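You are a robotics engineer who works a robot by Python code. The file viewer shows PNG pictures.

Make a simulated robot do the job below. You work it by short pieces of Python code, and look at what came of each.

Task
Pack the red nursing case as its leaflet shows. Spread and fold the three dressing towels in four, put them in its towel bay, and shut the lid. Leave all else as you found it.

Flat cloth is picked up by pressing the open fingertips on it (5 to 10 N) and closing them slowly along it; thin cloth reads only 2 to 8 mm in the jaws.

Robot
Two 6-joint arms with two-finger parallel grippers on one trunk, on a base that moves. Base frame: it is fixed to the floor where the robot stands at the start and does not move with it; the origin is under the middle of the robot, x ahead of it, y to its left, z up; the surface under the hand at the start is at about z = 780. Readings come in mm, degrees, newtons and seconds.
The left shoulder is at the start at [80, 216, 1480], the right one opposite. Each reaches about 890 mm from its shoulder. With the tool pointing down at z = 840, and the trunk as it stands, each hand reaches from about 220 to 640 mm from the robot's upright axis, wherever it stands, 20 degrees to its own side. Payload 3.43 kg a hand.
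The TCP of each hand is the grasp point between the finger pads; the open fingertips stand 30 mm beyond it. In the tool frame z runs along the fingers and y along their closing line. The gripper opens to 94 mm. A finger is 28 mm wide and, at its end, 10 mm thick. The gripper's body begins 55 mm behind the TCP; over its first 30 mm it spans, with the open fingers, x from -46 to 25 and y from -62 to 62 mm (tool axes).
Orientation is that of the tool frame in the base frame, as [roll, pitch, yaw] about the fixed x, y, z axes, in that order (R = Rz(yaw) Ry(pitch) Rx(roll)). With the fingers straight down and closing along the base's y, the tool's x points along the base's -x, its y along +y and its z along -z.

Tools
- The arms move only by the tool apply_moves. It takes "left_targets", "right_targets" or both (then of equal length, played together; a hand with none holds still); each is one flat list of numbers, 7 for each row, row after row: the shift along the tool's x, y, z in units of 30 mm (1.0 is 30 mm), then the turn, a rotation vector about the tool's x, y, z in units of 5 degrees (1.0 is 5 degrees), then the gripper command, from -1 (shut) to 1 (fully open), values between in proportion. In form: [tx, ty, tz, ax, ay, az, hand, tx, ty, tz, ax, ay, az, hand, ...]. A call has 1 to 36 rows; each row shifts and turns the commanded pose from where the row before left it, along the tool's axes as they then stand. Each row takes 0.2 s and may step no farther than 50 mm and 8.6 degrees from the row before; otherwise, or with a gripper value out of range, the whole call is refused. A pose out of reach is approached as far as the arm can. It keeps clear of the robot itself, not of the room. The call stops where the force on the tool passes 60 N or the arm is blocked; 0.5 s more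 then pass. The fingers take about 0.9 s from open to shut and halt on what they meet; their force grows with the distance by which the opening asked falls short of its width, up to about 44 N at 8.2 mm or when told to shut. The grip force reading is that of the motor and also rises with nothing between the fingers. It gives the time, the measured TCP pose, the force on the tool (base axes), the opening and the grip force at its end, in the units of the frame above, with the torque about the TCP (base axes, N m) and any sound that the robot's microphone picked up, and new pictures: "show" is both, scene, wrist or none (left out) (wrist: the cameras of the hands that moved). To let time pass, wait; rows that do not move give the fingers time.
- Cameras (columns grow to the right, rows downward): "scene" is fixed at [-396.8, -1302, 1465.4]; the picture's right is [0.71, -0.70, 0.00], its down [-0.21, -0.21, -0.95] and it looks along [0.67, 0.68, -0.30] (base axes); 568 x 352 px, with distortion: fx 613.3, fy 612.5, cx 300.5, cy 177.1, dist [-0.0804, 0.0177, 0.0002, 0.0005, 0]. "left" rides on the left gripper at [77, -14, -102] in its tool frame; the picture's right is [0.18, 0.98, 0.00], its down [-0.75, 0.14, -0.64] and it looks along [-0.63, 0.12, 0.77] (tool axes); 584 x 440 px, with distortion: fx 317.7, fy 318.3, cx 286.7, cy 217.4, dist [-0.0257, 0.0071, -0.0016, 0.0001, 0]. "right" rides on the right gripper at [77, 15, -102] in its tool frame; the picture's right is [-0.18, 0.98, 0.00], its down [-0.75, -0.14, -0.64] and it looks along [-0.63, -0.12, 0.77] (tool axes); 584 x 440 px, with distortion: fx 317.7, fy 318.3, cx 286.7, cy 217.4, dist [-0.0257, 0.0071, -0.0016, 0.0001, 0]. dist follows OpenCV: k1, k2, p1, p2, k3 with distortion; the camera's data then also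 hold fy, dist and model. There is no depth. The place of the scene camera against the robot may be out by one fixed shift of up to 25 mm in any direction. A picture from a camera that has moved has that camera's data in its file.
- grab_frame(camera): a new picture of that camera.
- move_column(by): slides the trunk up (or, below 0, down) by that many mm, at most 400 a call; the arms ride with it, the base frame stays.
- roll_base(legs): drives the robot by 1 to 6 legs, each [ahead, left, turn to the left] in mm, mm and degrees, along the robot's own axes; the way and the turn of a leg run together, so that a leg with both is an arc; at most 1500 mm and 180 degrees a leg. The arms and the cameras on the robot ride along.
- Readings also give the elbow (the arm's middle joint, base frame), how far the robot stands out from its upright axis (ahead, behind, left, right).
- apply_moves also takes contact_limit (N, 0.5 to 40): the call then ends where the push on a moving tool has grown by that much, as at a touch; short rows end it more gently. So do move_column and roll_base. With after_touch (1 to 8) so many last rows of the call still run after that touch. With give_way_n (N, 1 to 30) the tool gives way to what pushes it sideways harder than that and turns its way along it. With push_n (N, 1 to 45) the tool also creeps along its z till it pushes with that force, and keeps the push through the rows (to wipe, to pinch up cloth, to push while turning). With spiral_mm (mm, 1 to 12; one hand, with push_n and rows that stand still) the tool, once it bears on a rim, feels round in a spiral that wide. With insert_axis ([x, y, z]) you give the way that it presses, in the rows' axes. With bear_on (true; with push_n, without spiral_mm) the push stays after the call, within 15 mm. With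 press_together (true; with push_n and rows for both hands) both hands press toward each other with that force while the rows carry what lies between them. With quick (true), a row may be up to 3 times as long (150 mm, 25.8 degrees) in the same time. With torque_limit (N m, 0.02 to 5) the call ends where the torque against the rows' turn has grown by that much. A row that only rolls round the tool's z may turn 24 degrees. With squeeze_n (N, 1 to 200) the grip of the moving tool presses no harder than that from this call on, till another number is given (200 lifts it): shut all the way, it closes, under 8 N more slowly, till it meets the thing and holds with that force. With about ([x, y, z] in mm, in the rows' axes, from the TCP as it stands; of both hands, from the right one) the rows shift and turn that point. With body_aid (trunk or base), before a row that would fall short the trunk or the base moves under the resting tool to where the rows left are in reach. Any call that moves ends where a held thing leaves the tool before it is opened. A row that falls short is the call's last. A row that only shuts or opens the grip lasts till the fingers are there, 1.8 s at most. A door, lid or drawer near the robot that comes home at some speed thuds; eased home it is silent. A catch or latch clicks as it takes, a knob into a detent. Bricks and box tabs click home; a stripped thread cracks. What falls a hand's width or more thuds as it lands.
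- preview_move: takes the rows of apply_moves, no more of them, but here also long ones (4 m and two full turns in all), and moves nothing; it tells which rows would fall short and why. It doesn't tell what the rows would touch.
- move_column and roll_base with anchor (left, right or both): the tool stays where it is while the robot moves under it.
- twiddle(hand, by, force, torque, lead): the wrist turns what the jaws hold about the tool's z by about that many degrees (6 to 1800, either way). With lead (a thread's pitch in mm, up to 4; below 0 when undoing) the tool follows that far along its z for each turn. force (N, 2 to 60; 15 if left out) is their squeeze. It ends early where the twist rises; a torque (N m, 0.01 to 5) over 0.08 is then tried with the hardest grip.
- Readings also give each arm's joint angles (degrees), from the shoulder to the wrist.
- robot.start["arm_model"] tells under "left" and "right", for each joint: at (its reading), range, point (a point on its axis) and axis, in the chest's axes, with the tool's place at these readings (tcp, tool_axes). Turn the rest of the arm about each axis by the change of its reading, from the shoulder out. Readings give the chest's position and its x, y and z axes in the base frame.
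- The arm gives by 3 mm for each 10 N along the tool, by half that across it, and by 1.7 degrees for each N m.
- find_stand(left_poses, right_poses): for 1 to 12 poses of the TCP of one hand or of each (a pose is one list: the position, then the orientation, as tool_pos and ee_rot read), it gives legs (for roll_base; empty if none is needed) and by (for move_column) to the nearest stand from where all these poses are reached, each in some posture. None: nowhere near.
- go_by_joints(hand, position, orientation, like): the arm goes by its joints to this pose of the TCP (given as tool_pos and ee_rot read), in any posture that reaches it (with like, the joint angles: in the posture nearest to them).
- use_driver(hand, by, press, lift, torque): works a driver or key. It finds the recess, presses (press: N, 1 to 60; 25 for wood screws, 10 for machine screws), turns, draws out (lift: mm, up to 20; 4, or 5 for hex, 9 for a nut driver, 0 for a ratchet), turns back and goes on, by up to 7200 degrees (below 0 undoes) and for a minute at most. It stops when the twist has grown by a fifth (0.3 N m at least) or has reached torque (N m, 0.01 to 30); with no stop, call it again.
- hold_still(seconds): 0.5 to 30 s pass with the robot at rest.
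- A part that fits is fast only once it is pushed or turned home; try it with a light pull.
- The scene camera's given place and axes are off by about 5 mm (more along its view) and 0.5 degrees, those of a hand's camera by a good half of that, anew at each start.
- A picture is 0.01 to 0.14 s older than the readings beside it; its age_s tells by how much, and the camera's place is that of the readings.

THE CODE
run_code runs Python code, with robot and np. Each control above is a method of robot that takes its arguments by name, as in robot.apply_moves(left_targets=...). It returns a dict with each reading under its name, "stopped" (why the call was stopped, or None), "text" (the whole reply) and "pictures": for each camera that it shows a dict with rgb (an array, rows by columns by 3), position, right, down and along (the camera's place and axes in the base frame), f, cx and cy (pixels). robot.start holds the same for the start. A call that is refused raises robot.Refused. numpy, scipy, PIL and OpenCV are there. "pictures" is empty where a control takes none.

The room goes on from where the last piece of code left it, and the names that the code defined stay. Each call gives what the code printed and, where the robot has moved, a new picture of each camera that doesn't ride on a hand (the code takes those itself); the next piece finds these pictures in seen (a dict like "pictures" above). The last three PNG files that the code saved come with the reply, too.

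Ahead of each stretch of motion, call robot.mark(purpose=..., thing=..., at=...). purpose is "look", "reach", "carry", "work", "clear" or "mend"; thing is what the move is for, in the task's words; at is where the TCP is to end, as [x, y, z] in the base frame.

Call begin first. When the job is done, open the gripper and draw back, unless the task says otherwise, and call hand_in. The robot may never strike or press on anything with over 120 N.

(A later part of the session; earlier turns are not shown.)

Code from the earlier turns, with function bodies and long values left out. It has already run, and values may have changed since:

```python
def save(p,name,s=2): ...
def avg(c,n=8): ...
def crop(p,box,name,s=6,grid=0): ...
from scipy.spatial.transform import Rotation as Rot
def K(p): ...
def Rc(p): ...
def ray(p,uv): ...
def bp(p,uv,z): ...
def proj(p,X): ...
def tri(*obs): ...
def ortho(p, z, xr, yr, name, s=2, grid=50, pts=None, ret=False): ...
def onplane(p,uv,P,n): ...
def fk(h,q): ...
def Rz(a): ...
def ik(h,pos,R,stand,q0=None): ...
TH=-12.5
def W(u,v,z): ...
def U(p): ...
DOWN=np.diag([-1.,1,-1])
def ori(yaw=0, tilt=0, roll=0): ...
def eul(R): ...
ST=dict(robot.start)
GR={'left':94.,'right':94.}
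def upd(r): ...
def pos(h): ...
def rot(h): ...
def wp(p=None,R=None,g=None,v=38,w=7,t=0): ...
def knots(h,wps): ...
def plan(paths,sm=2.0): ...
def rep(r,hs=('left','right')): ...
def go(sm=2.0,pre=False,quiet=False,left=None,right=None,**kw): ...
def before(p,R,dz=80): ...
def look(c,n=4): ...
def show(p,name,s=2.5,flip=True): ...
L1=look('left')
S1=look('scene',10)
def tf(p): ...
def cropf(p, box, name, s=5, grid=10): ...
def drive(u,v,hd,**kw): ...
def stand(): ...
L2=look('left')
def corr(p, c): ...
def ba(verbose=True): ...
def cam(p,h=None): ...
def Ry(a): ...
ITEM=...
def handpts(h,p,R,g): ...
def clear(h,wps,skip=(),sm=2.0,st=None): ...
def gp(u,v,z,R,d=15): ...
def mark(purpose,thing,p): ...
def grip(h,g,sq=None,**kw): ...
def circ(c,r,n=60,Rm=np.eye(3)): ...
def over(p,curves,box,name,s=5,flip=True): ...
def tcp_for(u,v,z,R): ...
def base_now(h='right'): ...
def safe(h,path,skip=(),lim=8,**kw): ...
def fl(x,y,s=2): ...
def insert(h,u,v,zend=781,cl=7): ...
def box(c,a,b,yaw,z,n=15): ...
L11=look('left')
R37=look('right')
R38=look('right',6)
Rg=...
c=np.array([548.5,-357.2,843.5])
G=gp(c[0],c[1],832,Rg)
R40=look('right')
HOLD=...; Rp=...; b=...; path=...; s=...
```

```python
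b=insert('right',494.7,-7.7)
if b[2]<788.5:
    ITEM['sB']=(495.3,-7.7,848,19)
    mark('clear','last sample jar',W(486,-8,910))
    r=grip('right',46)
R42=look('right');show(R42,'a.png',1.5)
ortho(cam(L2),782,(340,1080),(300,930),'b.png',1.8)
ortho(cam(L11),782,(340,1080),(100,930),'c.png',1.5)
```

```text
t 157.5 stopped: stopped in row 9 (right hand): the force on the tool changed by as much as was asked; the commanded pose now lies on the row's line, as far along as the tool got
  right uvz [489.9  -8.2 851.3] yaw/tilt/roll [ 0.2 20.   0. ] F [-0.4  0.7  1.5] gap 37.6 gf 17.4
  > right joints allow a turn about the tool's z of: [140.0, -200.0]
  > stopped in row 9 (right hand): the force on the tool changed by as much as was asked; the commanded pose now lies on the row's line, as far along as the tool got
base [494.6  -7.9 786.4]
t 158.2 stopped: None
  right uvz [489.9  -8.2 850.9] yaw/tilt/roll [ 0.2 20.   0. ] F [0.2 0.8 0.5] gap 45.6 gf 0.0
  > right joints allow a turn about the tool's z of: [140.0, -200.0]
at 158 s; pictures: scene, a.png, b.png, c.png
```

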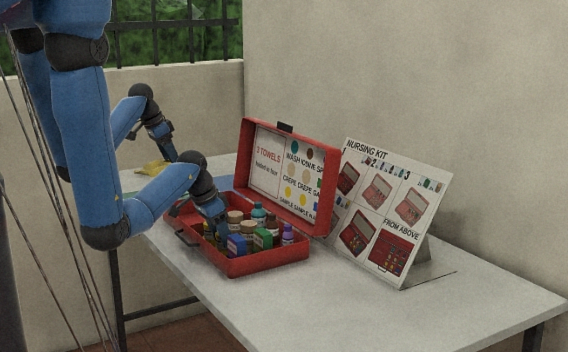

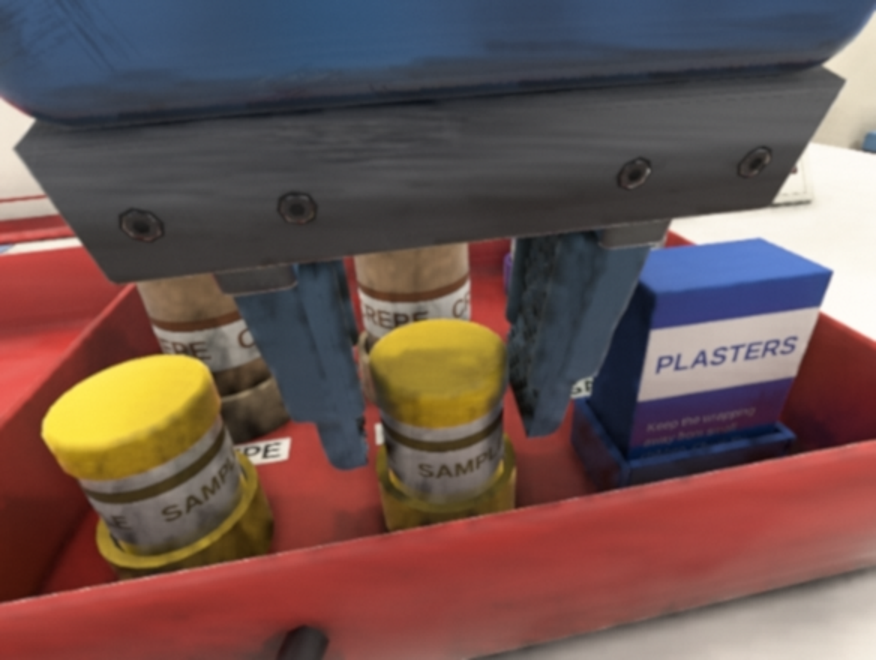

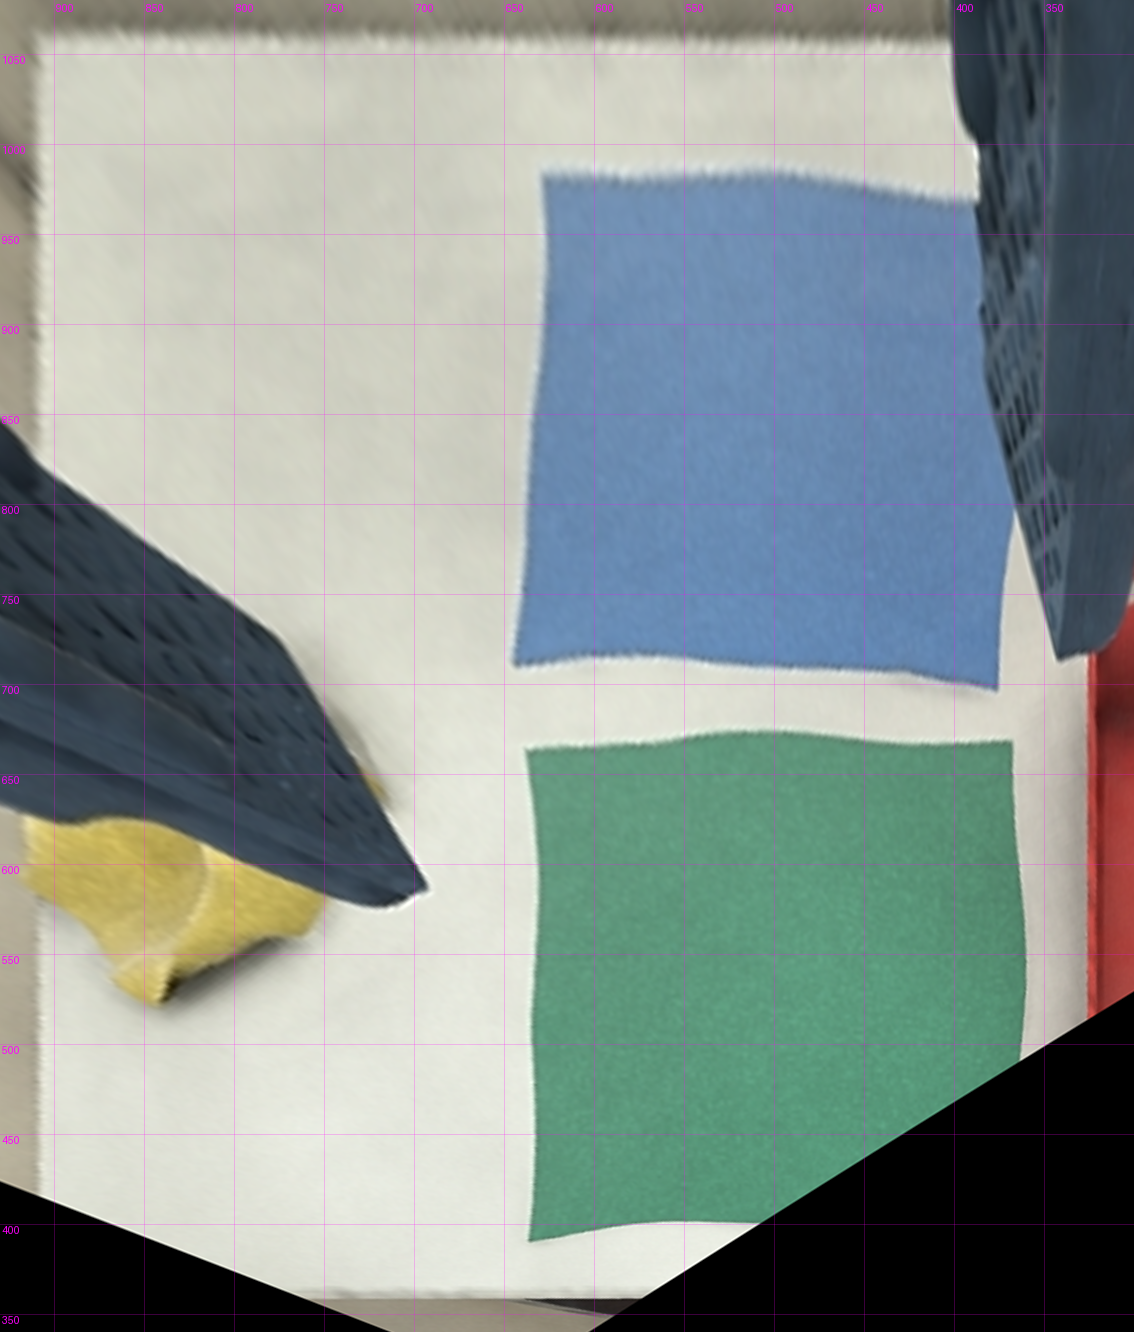

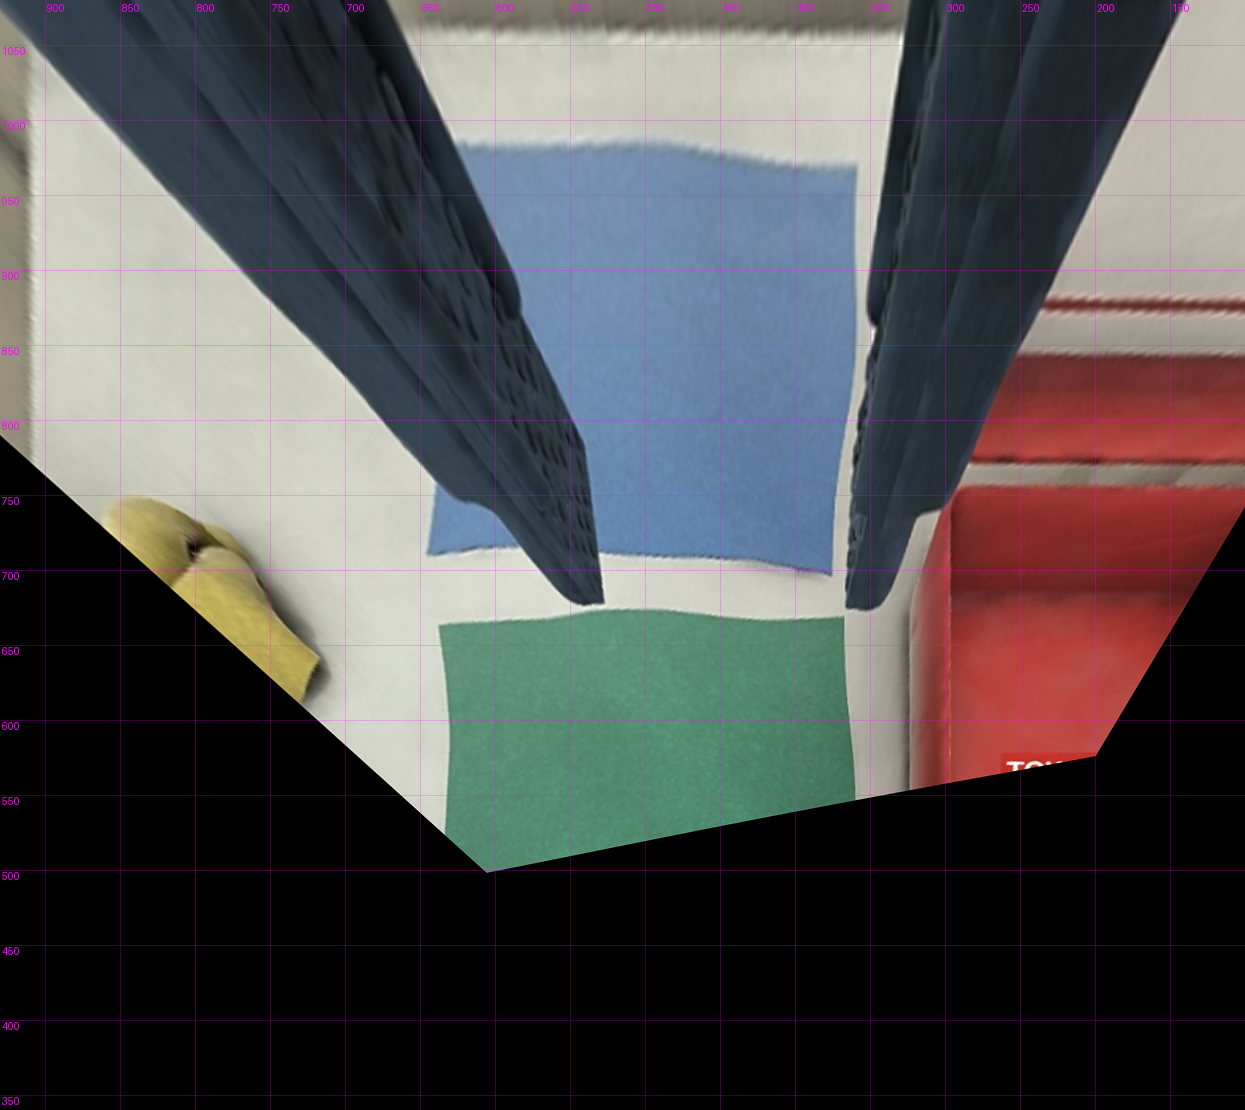

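```python
def vline(*obs):
    A=[];b=[]
    for p,uv in obs:
        q=cam(p);d=ray(q,uv)[:2];n=np.array([-d[1],d[0]])/np.linalg.norm(d);A.append(n);b.append(n@q['position'][:2])
    return np.linalg.lstsq(np.array(A),np.array(b),rcond=None)[0]
print('wall corner',vline((L1,fl(449,330)),(L2,fl(452,330)),(L11,fl(178,310)),(S1,(243.5,100))))
def lean(yaw,a): return Rz(TH)@Rot.from_euler('y',-a,degrees=True).as_matrix()@Rz(yaw)@DOWN
c=W(30,500,0);st=(c[0],c[1],TH,1450)
for h,p,R_ in [('left',(530,618,812),lean(-90,0)),('left',(560,618,940),lean(-90,0)),('left',(405,618,822),lean(-90,35)),('right',(530,385,812),lean(90,0)),('right',(560,385,940),lean(90,0)),('right',(405,385,822),lean(90,35)),('right',(462,500,812),ori(0,0)),('right',(462,500,960),ori(0,0)),('right',(640,222,980),lean(90,20)),('right',(530,222,830),lean(90,30))]:
    q,e,pts=ik(h,W(*p),R_,st);print(h,p,round(e),q)
```

```text
wall corner [1080.  1012.5]
left (530, 618, 812) 0 [-13.1  14.2   0.   65.9  -0.  -80.1 -76.9]
left (560, 618, 940) 0 [ -12.2   17.2    0.    84.9   -0.  -102.   -77.7]
left (405, 618, 822) 0 [-28.8 -21.4   0.   98.  -22.1 -47.3 -50.4]
right (530, 385, 812) 0 [-13.5  14.3   0.   65.7   0.  -80.  -76.5]
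right (560, 385, 940) 0 [ -12.6   17.3    0.    84.7    0.  -102.   -77.4]
right (405, 385, 822) 0 [-29.5 -21.2   0.   97.9 -22.5 -47.6 -49.5]
right (462, 500, 812) 0 [-31.5  10.8   0.   70.5   0.  -81.4  31.5]
right (462, 500, 960) 0 [ -31.5   10.1    0.    98.3    0.  -108.4   31.5]
right (640, 222, 980) 0 [  7.7  18.4   0.   88.1   2.6 -86.7 -97.4]
right (530, 222, 830) 0 [  11.1   -3.6    0.    86.     6.9  -53.1 -103.8]
at 158 s; pictures: none, as the robot has not moved
```

```python
p=pos('right')
rp=[wp(p+W(-4,0,58),v=28),wp(W(480,-50,935),ori(0,15),60)]
lp=[wp(W(500,325,945),ori(0,17),60)]
t=go(left=lp,right=rp,pre=True)
if 'every row' in t:
    r=go(left=lp,right=rp)
    mark('reach','green towel',W(530,385,812))
    r=upd(robot.move_column(by=90))
    R43=look('right')
    r=drive(30,500,0)
    R44=look('right');L12=look('left');show(R43,'c.png',2);show(R44,'a.png',2);show(L12,'b.png',2)
```

```text
6 every row is in reach
t 160.1 stopped: None
  left uvz [499.8 325.2 945. ] yaw/tilt/roll [-0.1 17.  -0.1] F [-0.6  0.4  0.7] gap 60.7 gf 0.1
  right uvz [479.3 -49.9 935.2] yaw/tilt/roll [-0.1 15.1  0.3] F [0.7 1.4 1.2] gap 60.5 gf 0.0
  > left joints allow a turn about the tool's z of: [150.0, -180.0]
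  > right joints allow a turn about the tool's z of: [140.0, -190.0]
stand [ 27.9 501.4] 0.1999999999999993 [135.9, 483.6, 1449.0] [480.0, 380.0, 380.0, 360.0]
t 165.4 stopped: None
  left uvz [ 478.7  807.3 1035.1] yaw/tilt/roll [-0.5 16.9 -0.1] F [-0.4  1.2  0. ] gap 60.7 gf 0.0
  right uvz [ 455.6  432.8 1024.9] yaw/tilt/roll [-0.4 15.1  0.3] F [-1.   0.7 -0.3] gap 60.5 gf 0.0
at 165 s; pictures: scene, c.png, a.png, b.png
```

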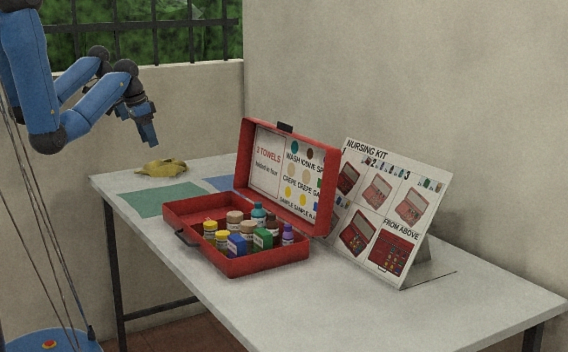

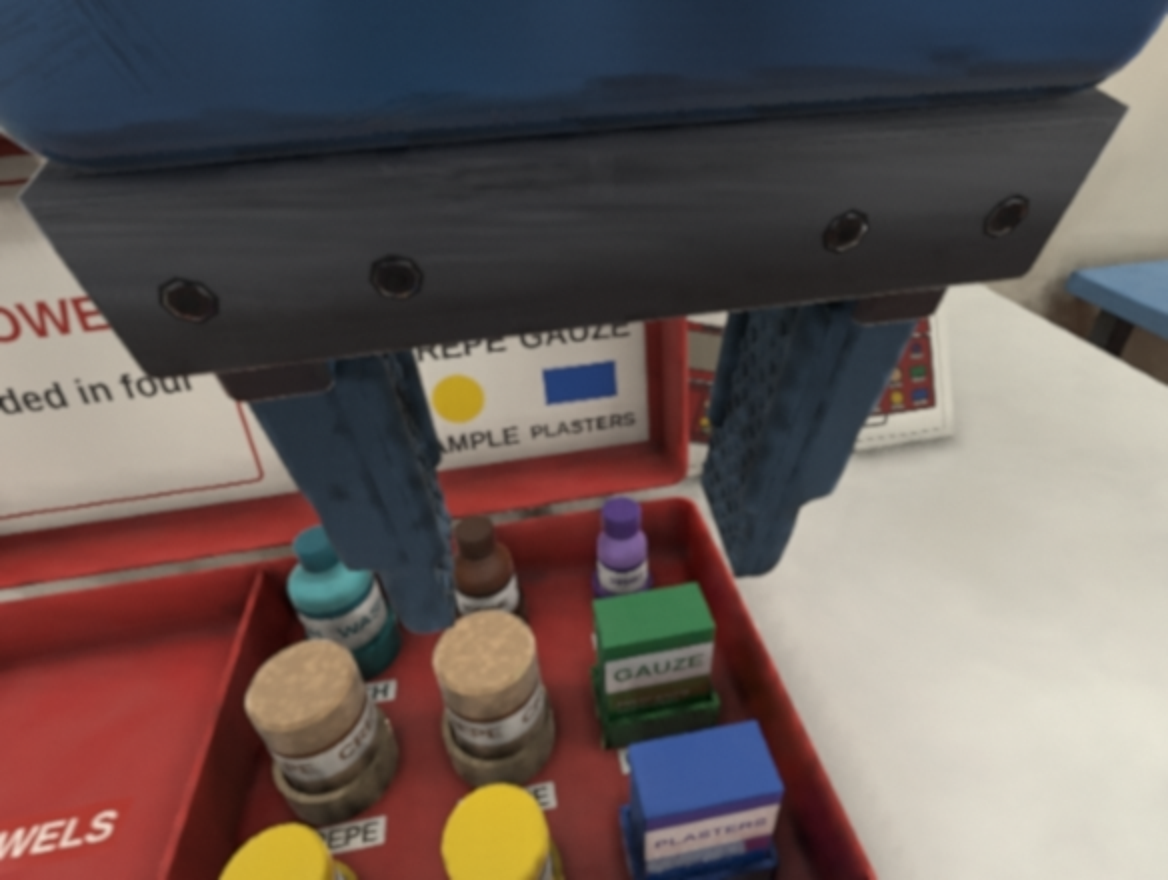

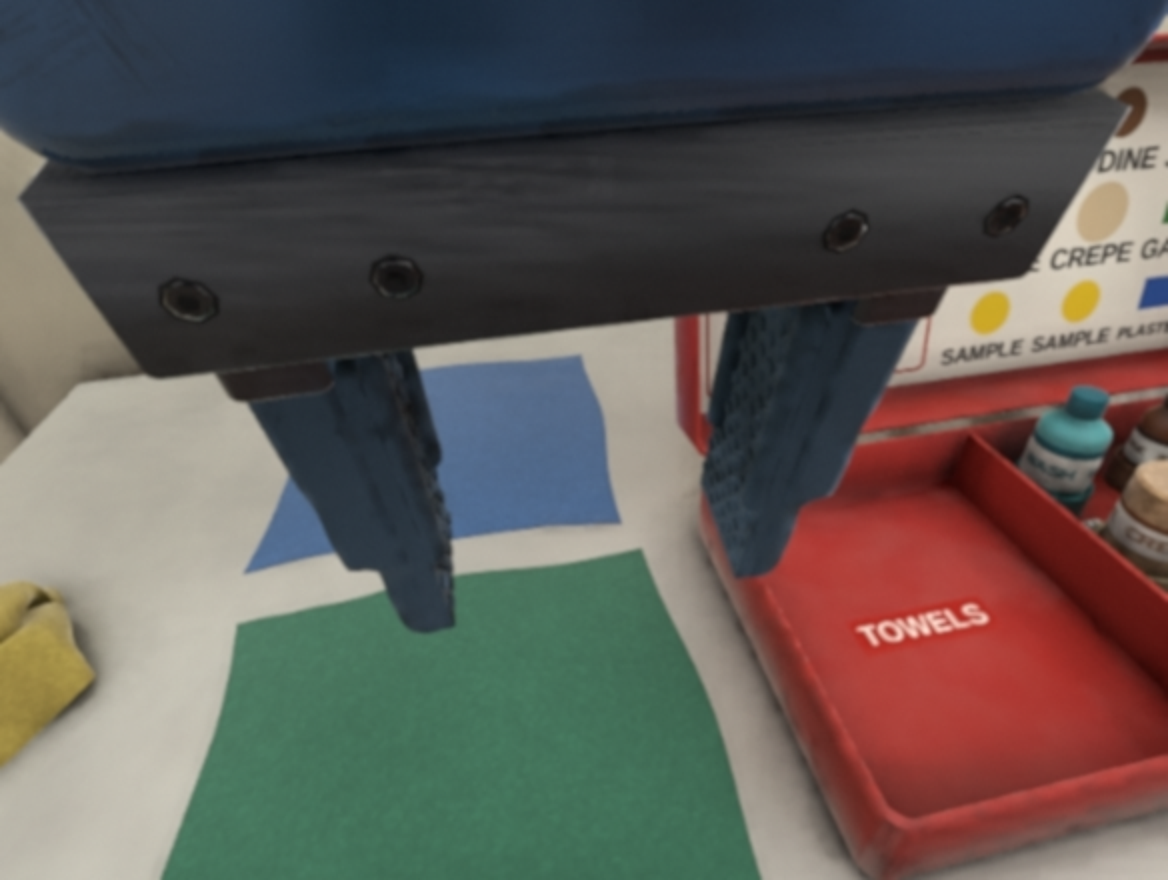

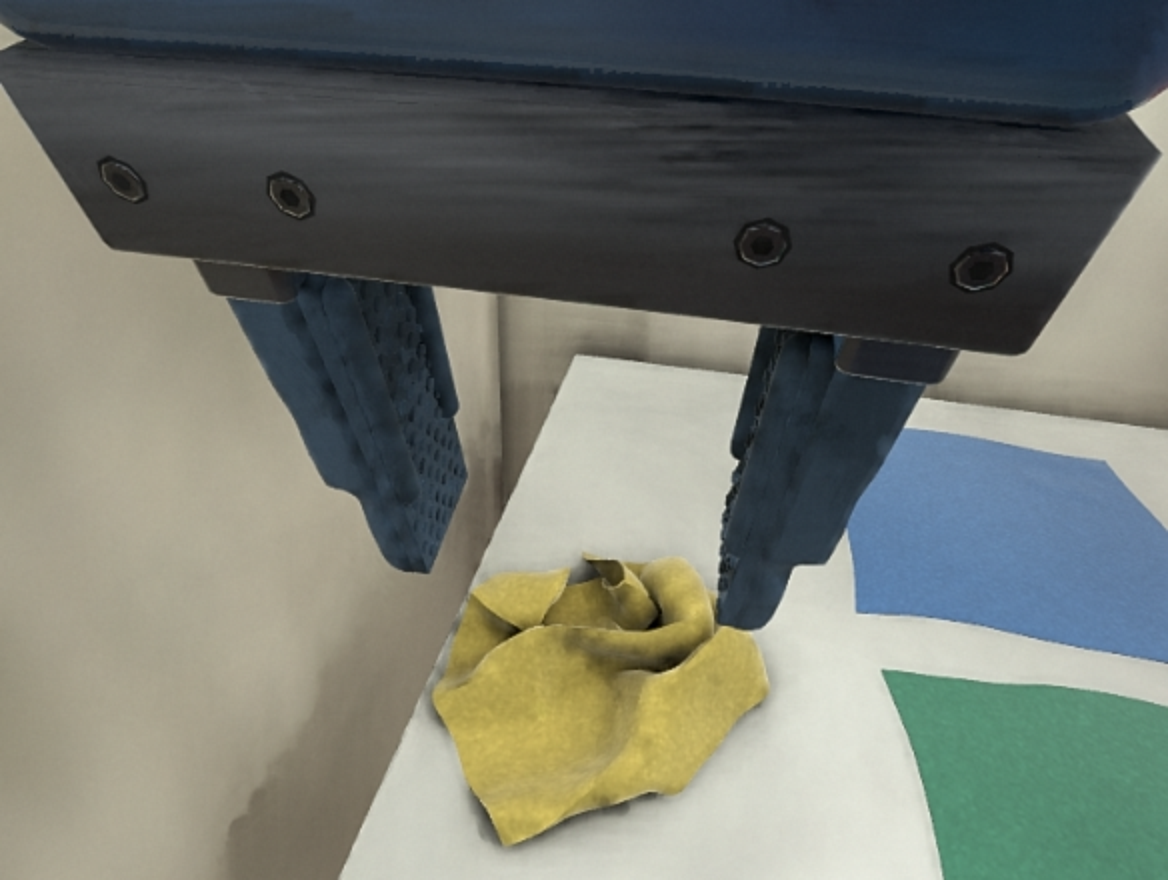

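```python
for k in list(ITEM): ITEM.pop(k)
ITEM['items']=(570,-5,878,105)
def both(lp,rp,skip=(),**kw):
    clear('left',lp,skip);clear('right',rp,skip);t=go(left=lp,right=rp,pre=True)
    if 'every row is in reach' not in t: print('NOT RUN');return None
    return go(left=lp,right=rp,**kw)
RL=lean(-90,0);RR=lean(90,0)
lp=[wp(W(532,610,880),RL,56,w=8),wp(W(532,598,822),v=22)]
rp=[wp(W(532,396,880),RR,56,w=8),wp(W(532,396,822),v=22)]
r=both(lp,rp)
R45=look('right');L13=look('left');show(R45,'a.png',1.5);show(L13,'b.png',1.5)
```

```text
left 17 rows; ik err 0.0 {} q [-15.9  15.5   0.   66.1  -0.  -81.6 -74.3]
right 17 rows; ik err 0.0 {} q [-14.3  14.8   0.   67.1   0.  -81.9 -75.5]
17 every row is in reach
t 169.2 stopped: None
  left uvz [531.7 599.3 822. ] yaw/tilt/roll [-90.    0.2   0.1] F [-0.4  1.4 -0.4] gap 57.6 gf 0.0
  right uvz [531.4 397.4 822.1] yaw/tilt/roll [89.9 -0.2  0. ] F [0.5 0.2 1.1] gap 57.5 gf 0.2
  > left joints allow a turn about the tool's z of: [90.0, -240.0]
  > right joints allow a turn about the tool's z of: [240.0, -90.0]
at 169 s; pictures: scene, a.png, b.png
```

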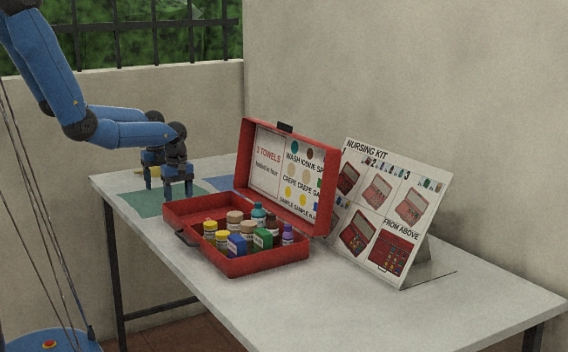

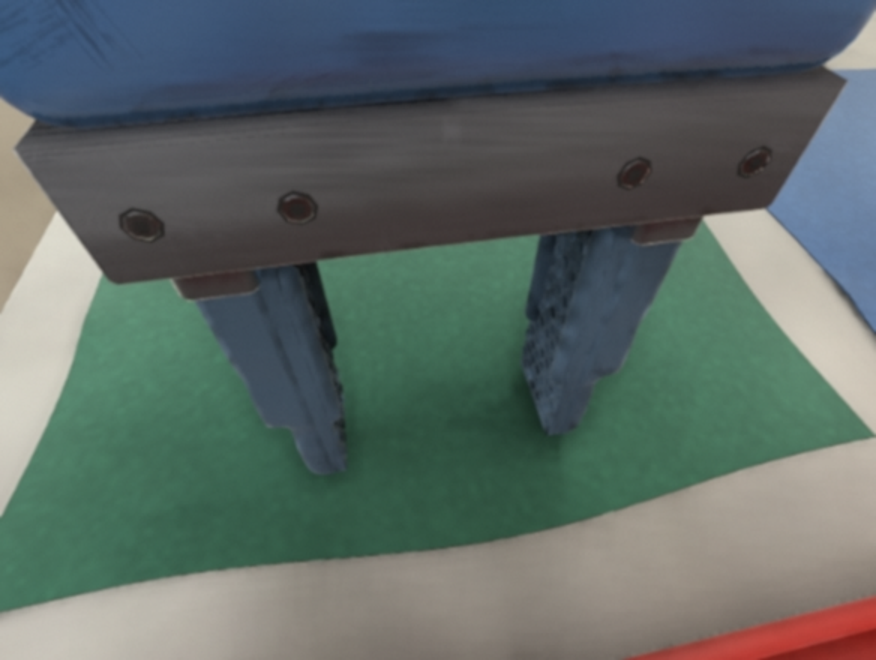

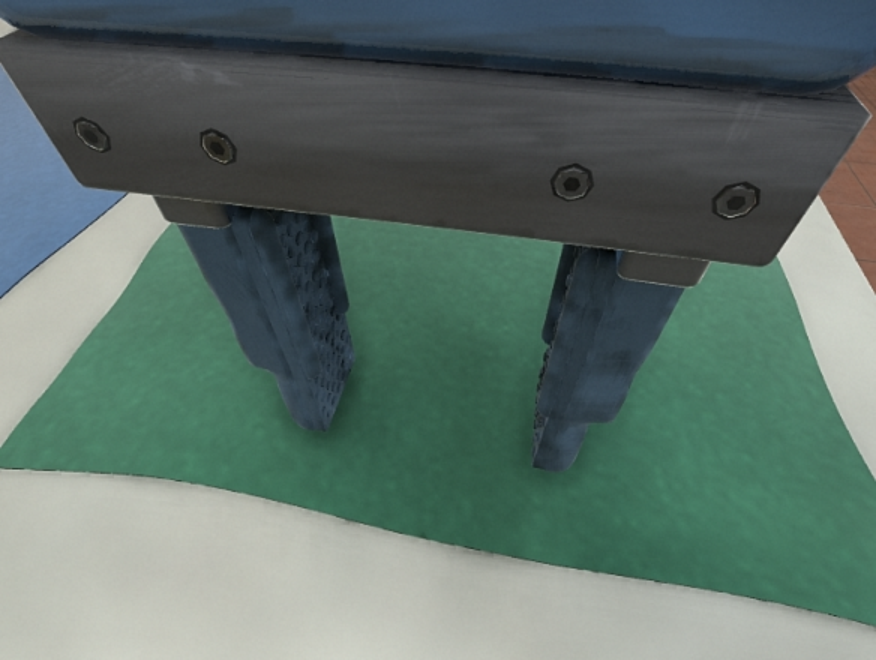

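```python
def pinch(hs,push=7,pre=5,step=8,down=4,sq=200):
    kw={}
    n=int(np.ceil(max(GR[h] for h in hs)/step))
    for h in hs:
        g=GR[h];rows=[[0,0,down/30,0,0,0,g/47-1]]+[[0,0,0,0,0,0,g/47-1]]*pre+[[0,0,0,0,0,0,x/47-1] for x in np.linspace(g,0,n+1)[1:]]+[[0,0,0,0,0,0,-1]]
        kw[h+'_targets']=[float(x) for x in np.ravel(rows)]
    r=upd(robot.apply_moves(**kw,push_n=push,squeeze_n=sq))
    for h in hs: GR[h]=0.
    rep(r,hs);return r
mark('work','green towel',W(532,396,812))
r=pinch(['left','right'])
R46=look('right');L14=look('left');show(R46,'a.png',2);show(L14,'b.png',2)
```

```text
t 174.1 stopped: None
  left uvz [532.9 598.7 811.3] yaw/tilt/roll [-89.8  -0.1   0.4] F [-1.2  0.8  6.9] gap 2.0 gf 24.5
  right uvz [532.  397.3 811.9] yaw/tilt/roll [89.9  0.1 -0.2] F [-1.1  2.5  6.5] gap 1.9 gf 35.1
  > left joints allow a turn about the tool's z of: [90.0, -240.0]
  > right joints allow a turn about the tool's z of: [240.0, -90.0]
at 174 s; pictures: scene, a.png, b.png
```

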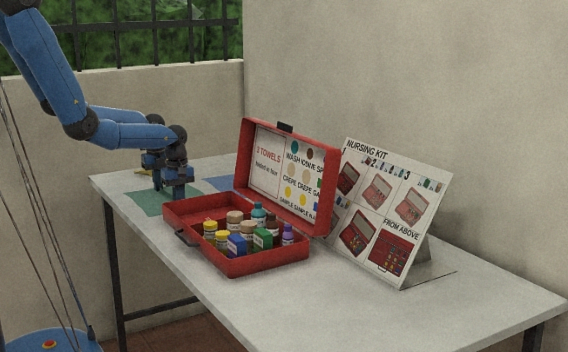

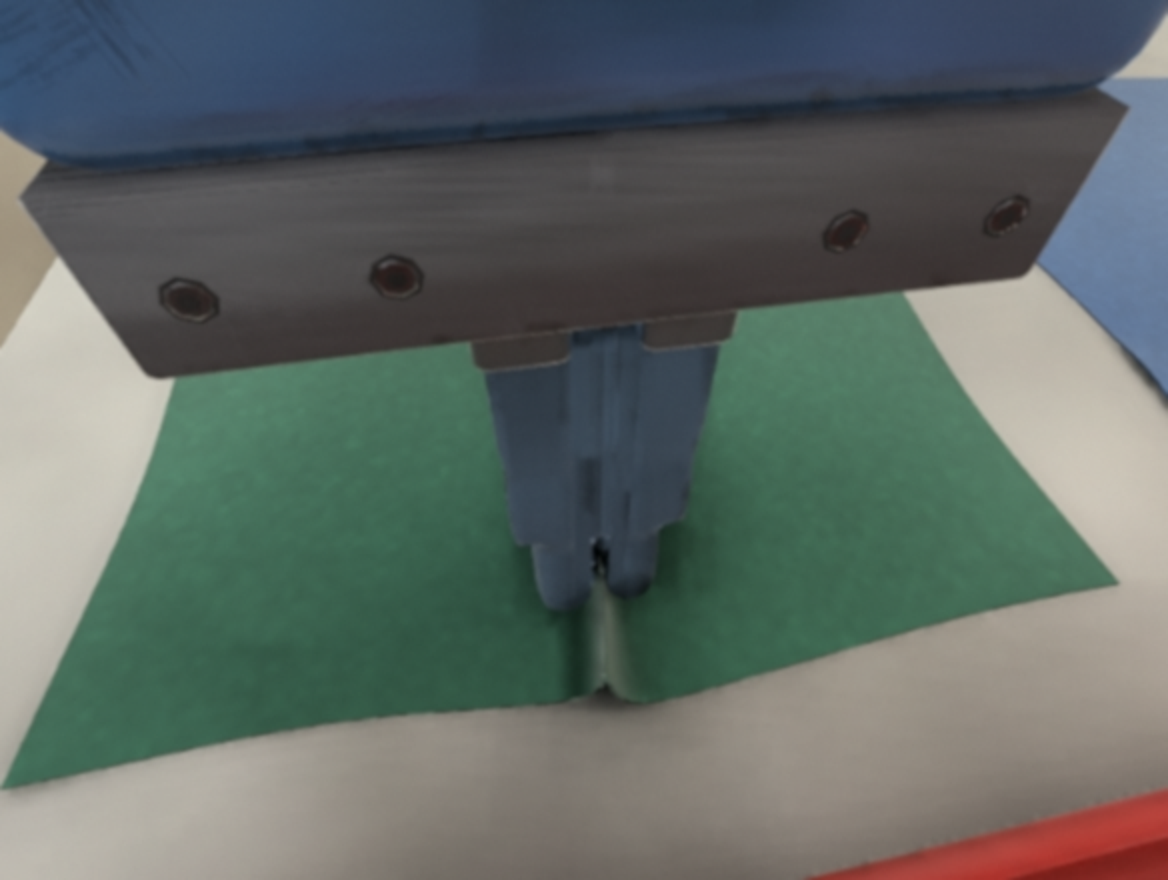

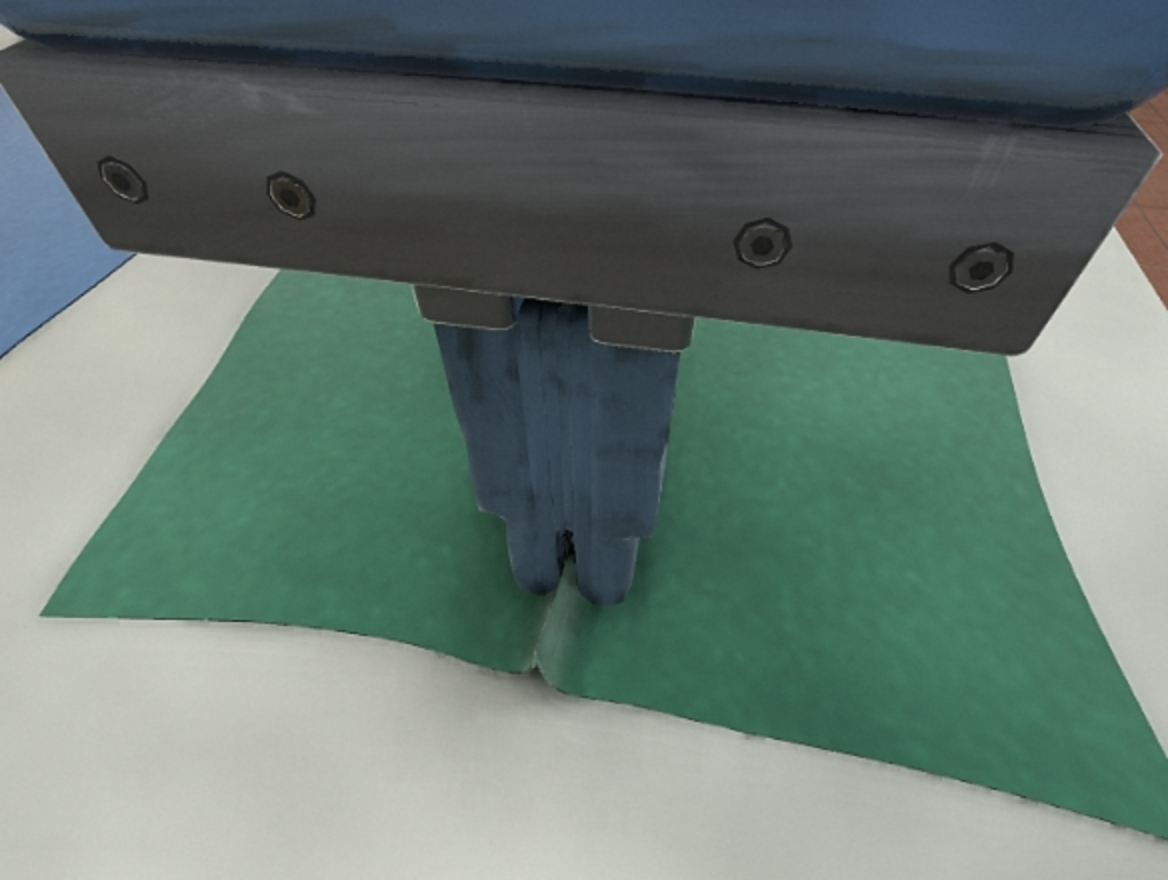

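```python
ortho(cam(L14),783,(380,700),(450,700),'c.png',3,25)
lp=[wp(W(533,599,850),v=18),wp(W(560,599,945),v=25)]
rp=[wp(W(532,397,850),v=18),wp(W(560,397,945),v=25)]
r=both(lp,rp,['case'])
R47=look('right');L15=look('left');show(R47,'a.png',1.5);show(L15,'b.png',1.5)
S3=look('scene',8);crop(S3,(90,100,250,230),'c.png',6)
```

```text
left 9 rows; ik err 0.0 {} q [ -15.    18.3    0.    84.3   -0.2 -102.2  -75.1]
right 9 rows; ik err 0.0 {} q [ -13.5   17.8    0.    85.     0.1 -102.6  -76.1]
9 every row is in reach
t 176.3 stopped: None
  left uvz [560.1 600.1 941.3] yaw/tilt/roll [-89.8  -0.    0.3] F [-0.3  0.  -1.2] gap 2.0 gf 25.1
  right uvz [560.  396.9 941.4] yaw/tilt/roll [89.9  0.1  0. ] F [-3.3  2.  -0.6] gap 1.9 gf 34.9
  > left joints allow a turn about the tool's z of: [90.0, -240.0]
  > right joints allow a turn about the tool's z of: [240.0, -90.0]
at 177 s; pictures: scene, a.png, b.png, c.png
```

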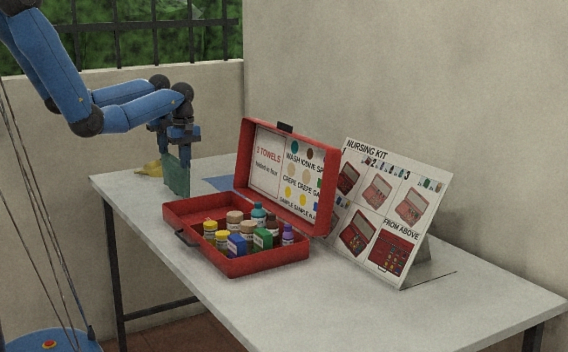

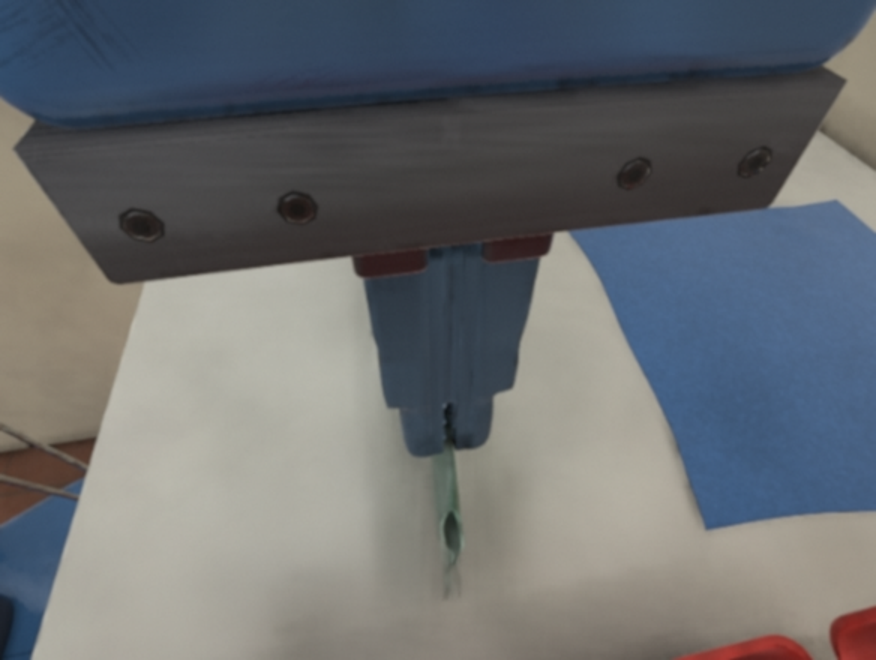

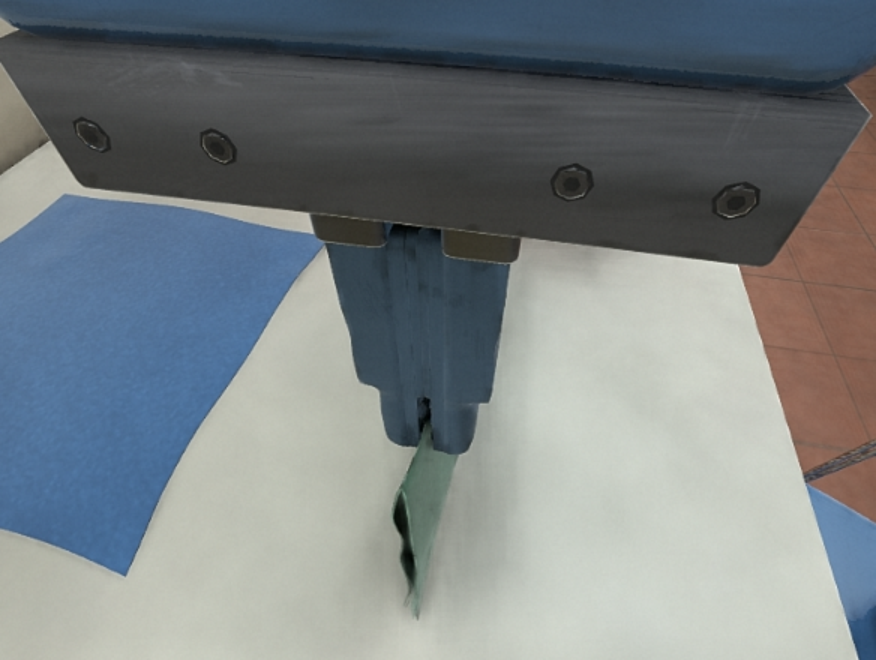

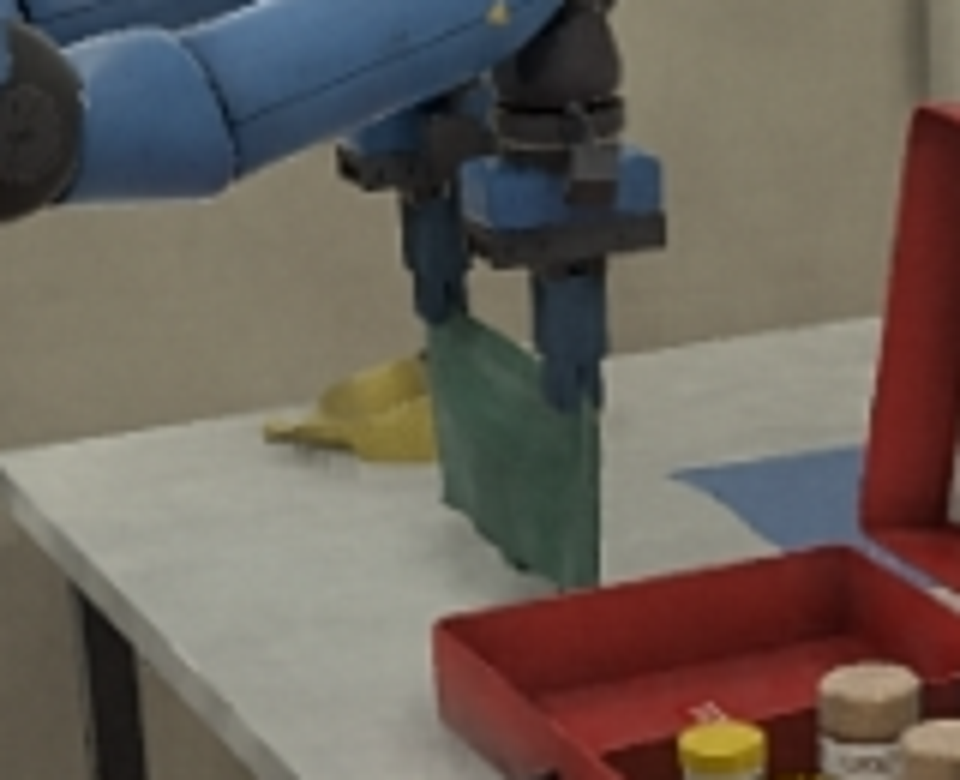

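```python
ZT=781.5
def tip(u,v,h,R): return W(u,v,ZT+h)-30*R[:,2]
def laypath(yaw,v,pts): return [wp(tip(u,v,h,lean(yaw,a)),lean(yaw,a),v=sp) for u,h,a,sp in pts]
pts=[(530,104,8,22),(455,30,30,22),(425,16,36,16)]
r=both(laypath(-90,600,pts),laypath(90,397,pts),['case'])
R48=look('right');L16=look('left');show(R48,'a.png',1.5);show(L16,'b.png',1.5)
```

```text
left 12 rows; ik err 0.0 {} q [-33.4 -19.5   0.   96.5 -25.4 -48.6 -44.7]
right 12 rows; ik err 0.0 {} q [-31.6 -20.2   0.   97.  -24.7 -47.8 -46.2]
12 every row is in reach
t 180.1 stopped: None
  left uvz [406.3 600.  822.4] yaw/tilt/roll [-90.2   0.2  35.8] F [-1.  -1.9 -0.1] gap 2.0 gf 25.1
  right uvz [406.8 396.9 822. ] yaw/tilt/roll [ 90.1  -0.1 -36. ] F [-0.7  2.5  0.4] gap 1.9 gf 35.1
  > left joints allow a turn about the tool's z of: [120.0, -210.0]
  > right joints allow a turn about the tool's z of: [220.0, -120.0]
at 180 s; pictures: scene, a.png, b.png
```

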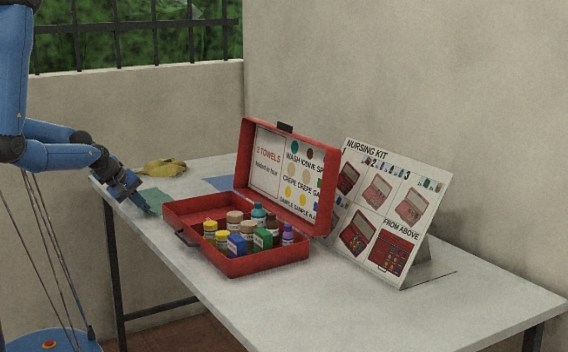

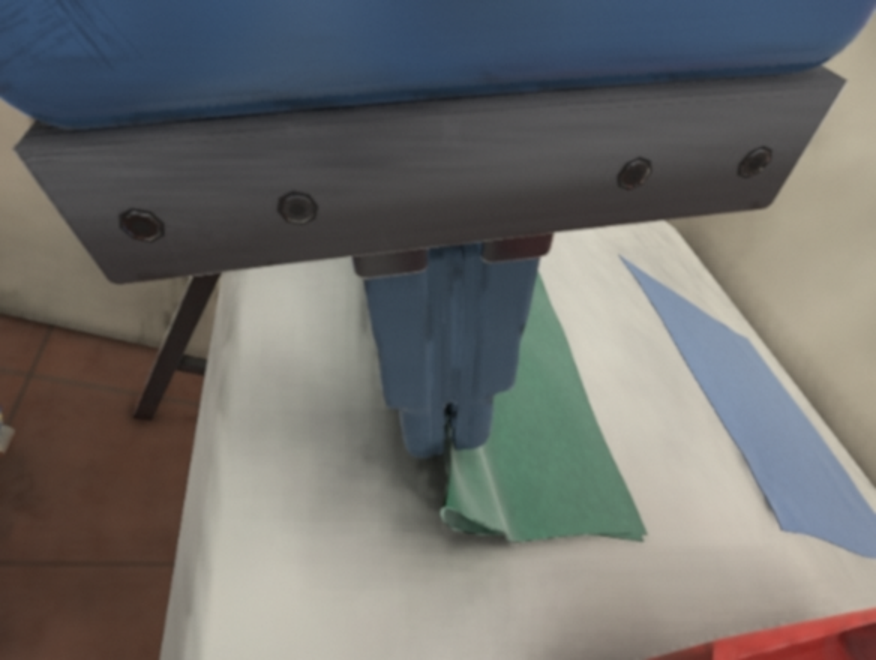

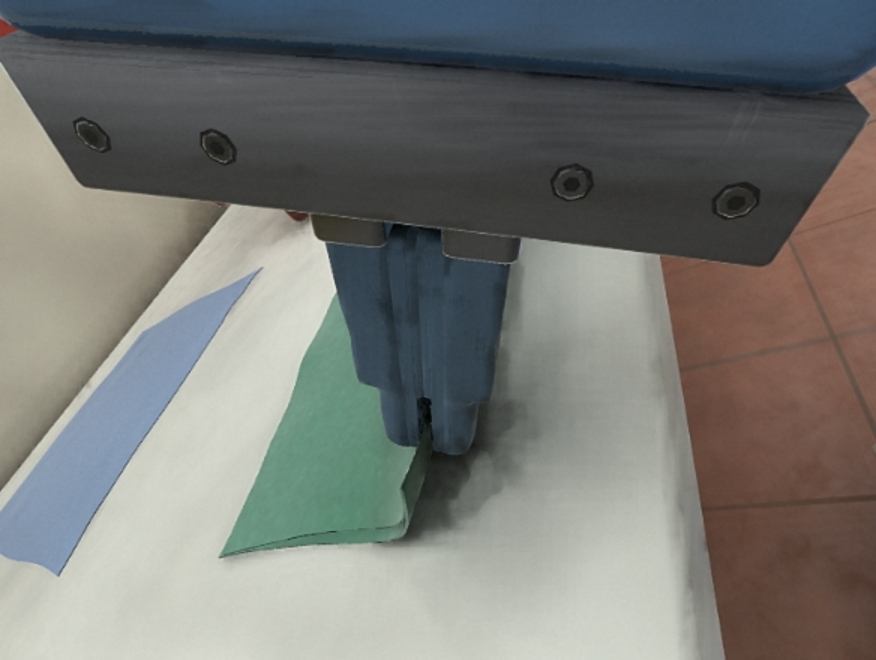

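```python
def rows_open(hs,g):
    r=upd(robot.apply_moves(**{h+'_targets':[0,0,0,0,0,0,float(g/47-1)] for h in hs}))
    for h in hs: GR[h]=g
    rep(r,hs);return r
mark('clear','green towel',W(455,497,900))
r=rows_open(['left','right'],16)
def back(h,d,up=0): return pos(h)-d*rot(h)[:,2]+[0,0,up]
lp=[wp(back('left',30,-4),v=16),wp(back('left',55,15),v=25),wp(W(470,720,940),ori(-90,15),40)]
rp=[wp(back('right',30,-4),v=16),wp(back('right',55,15),v=25),wp(W(455,497,905),ori(0,0),64,w=8)]
r=both(lp,rp,['case'])
R49=look('right');L17=look('left')
ortho(cam(R49),784,(360,620),(330,670),'a.png',3.5,25);ortho(cam(L17),784,(360,620),(330,670),'b.png',3.5,25)
```

```text
t 181.1 stopped: None
  left uvz [406.3 600.1 821.8] yaw/tilt/roll [-90.2   0.2  35.8] F [-1.1 -0.6  0. ] gap 16.0 gf 0.0
  right uvz [406.9 396.9 821.8] yaw/tilt/roll [ 90.1  -0.1 -36. ] F [-0.1  1.7  0.5] gap 16.0 gf 0.0
  > left joints allow a turn about the tool's z of: [120.0, -210.0]
  > right joints allow a turn about the tool's z of: [220.0, -120.0]
left 11 rows; ik err 0.0 {} q [   8.5    2.3    0.   103.3   15.5 -107.2  -94.3]
right 18 rows; ik err 0.0 {} q [-31.1   7.9   0.   91.4   0.  -99.3  31.3]
18 every row is in reach
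t 185.1 stopped: None
  left uvz [470.3 719.6 940.8] yaw/tilt/roll [-90.1  15.1   0. ] F [ 0.1  0.  -0.7] gap 38.9 gf 0.2
  right uvz [455.3 496.5 904.5] yaw/tilt/roll [ 0. -0.  0.] F [-0.9  1.1 -0.3] gap 63.1 gf 0.0
  > left joints allow a turn about the tool's z of: [70.0, -260.0]
  > right joints allow a turn about the tool's z of: [140.0, -200.0]
at 185 s; pictures: scene, a.png, b.png
```

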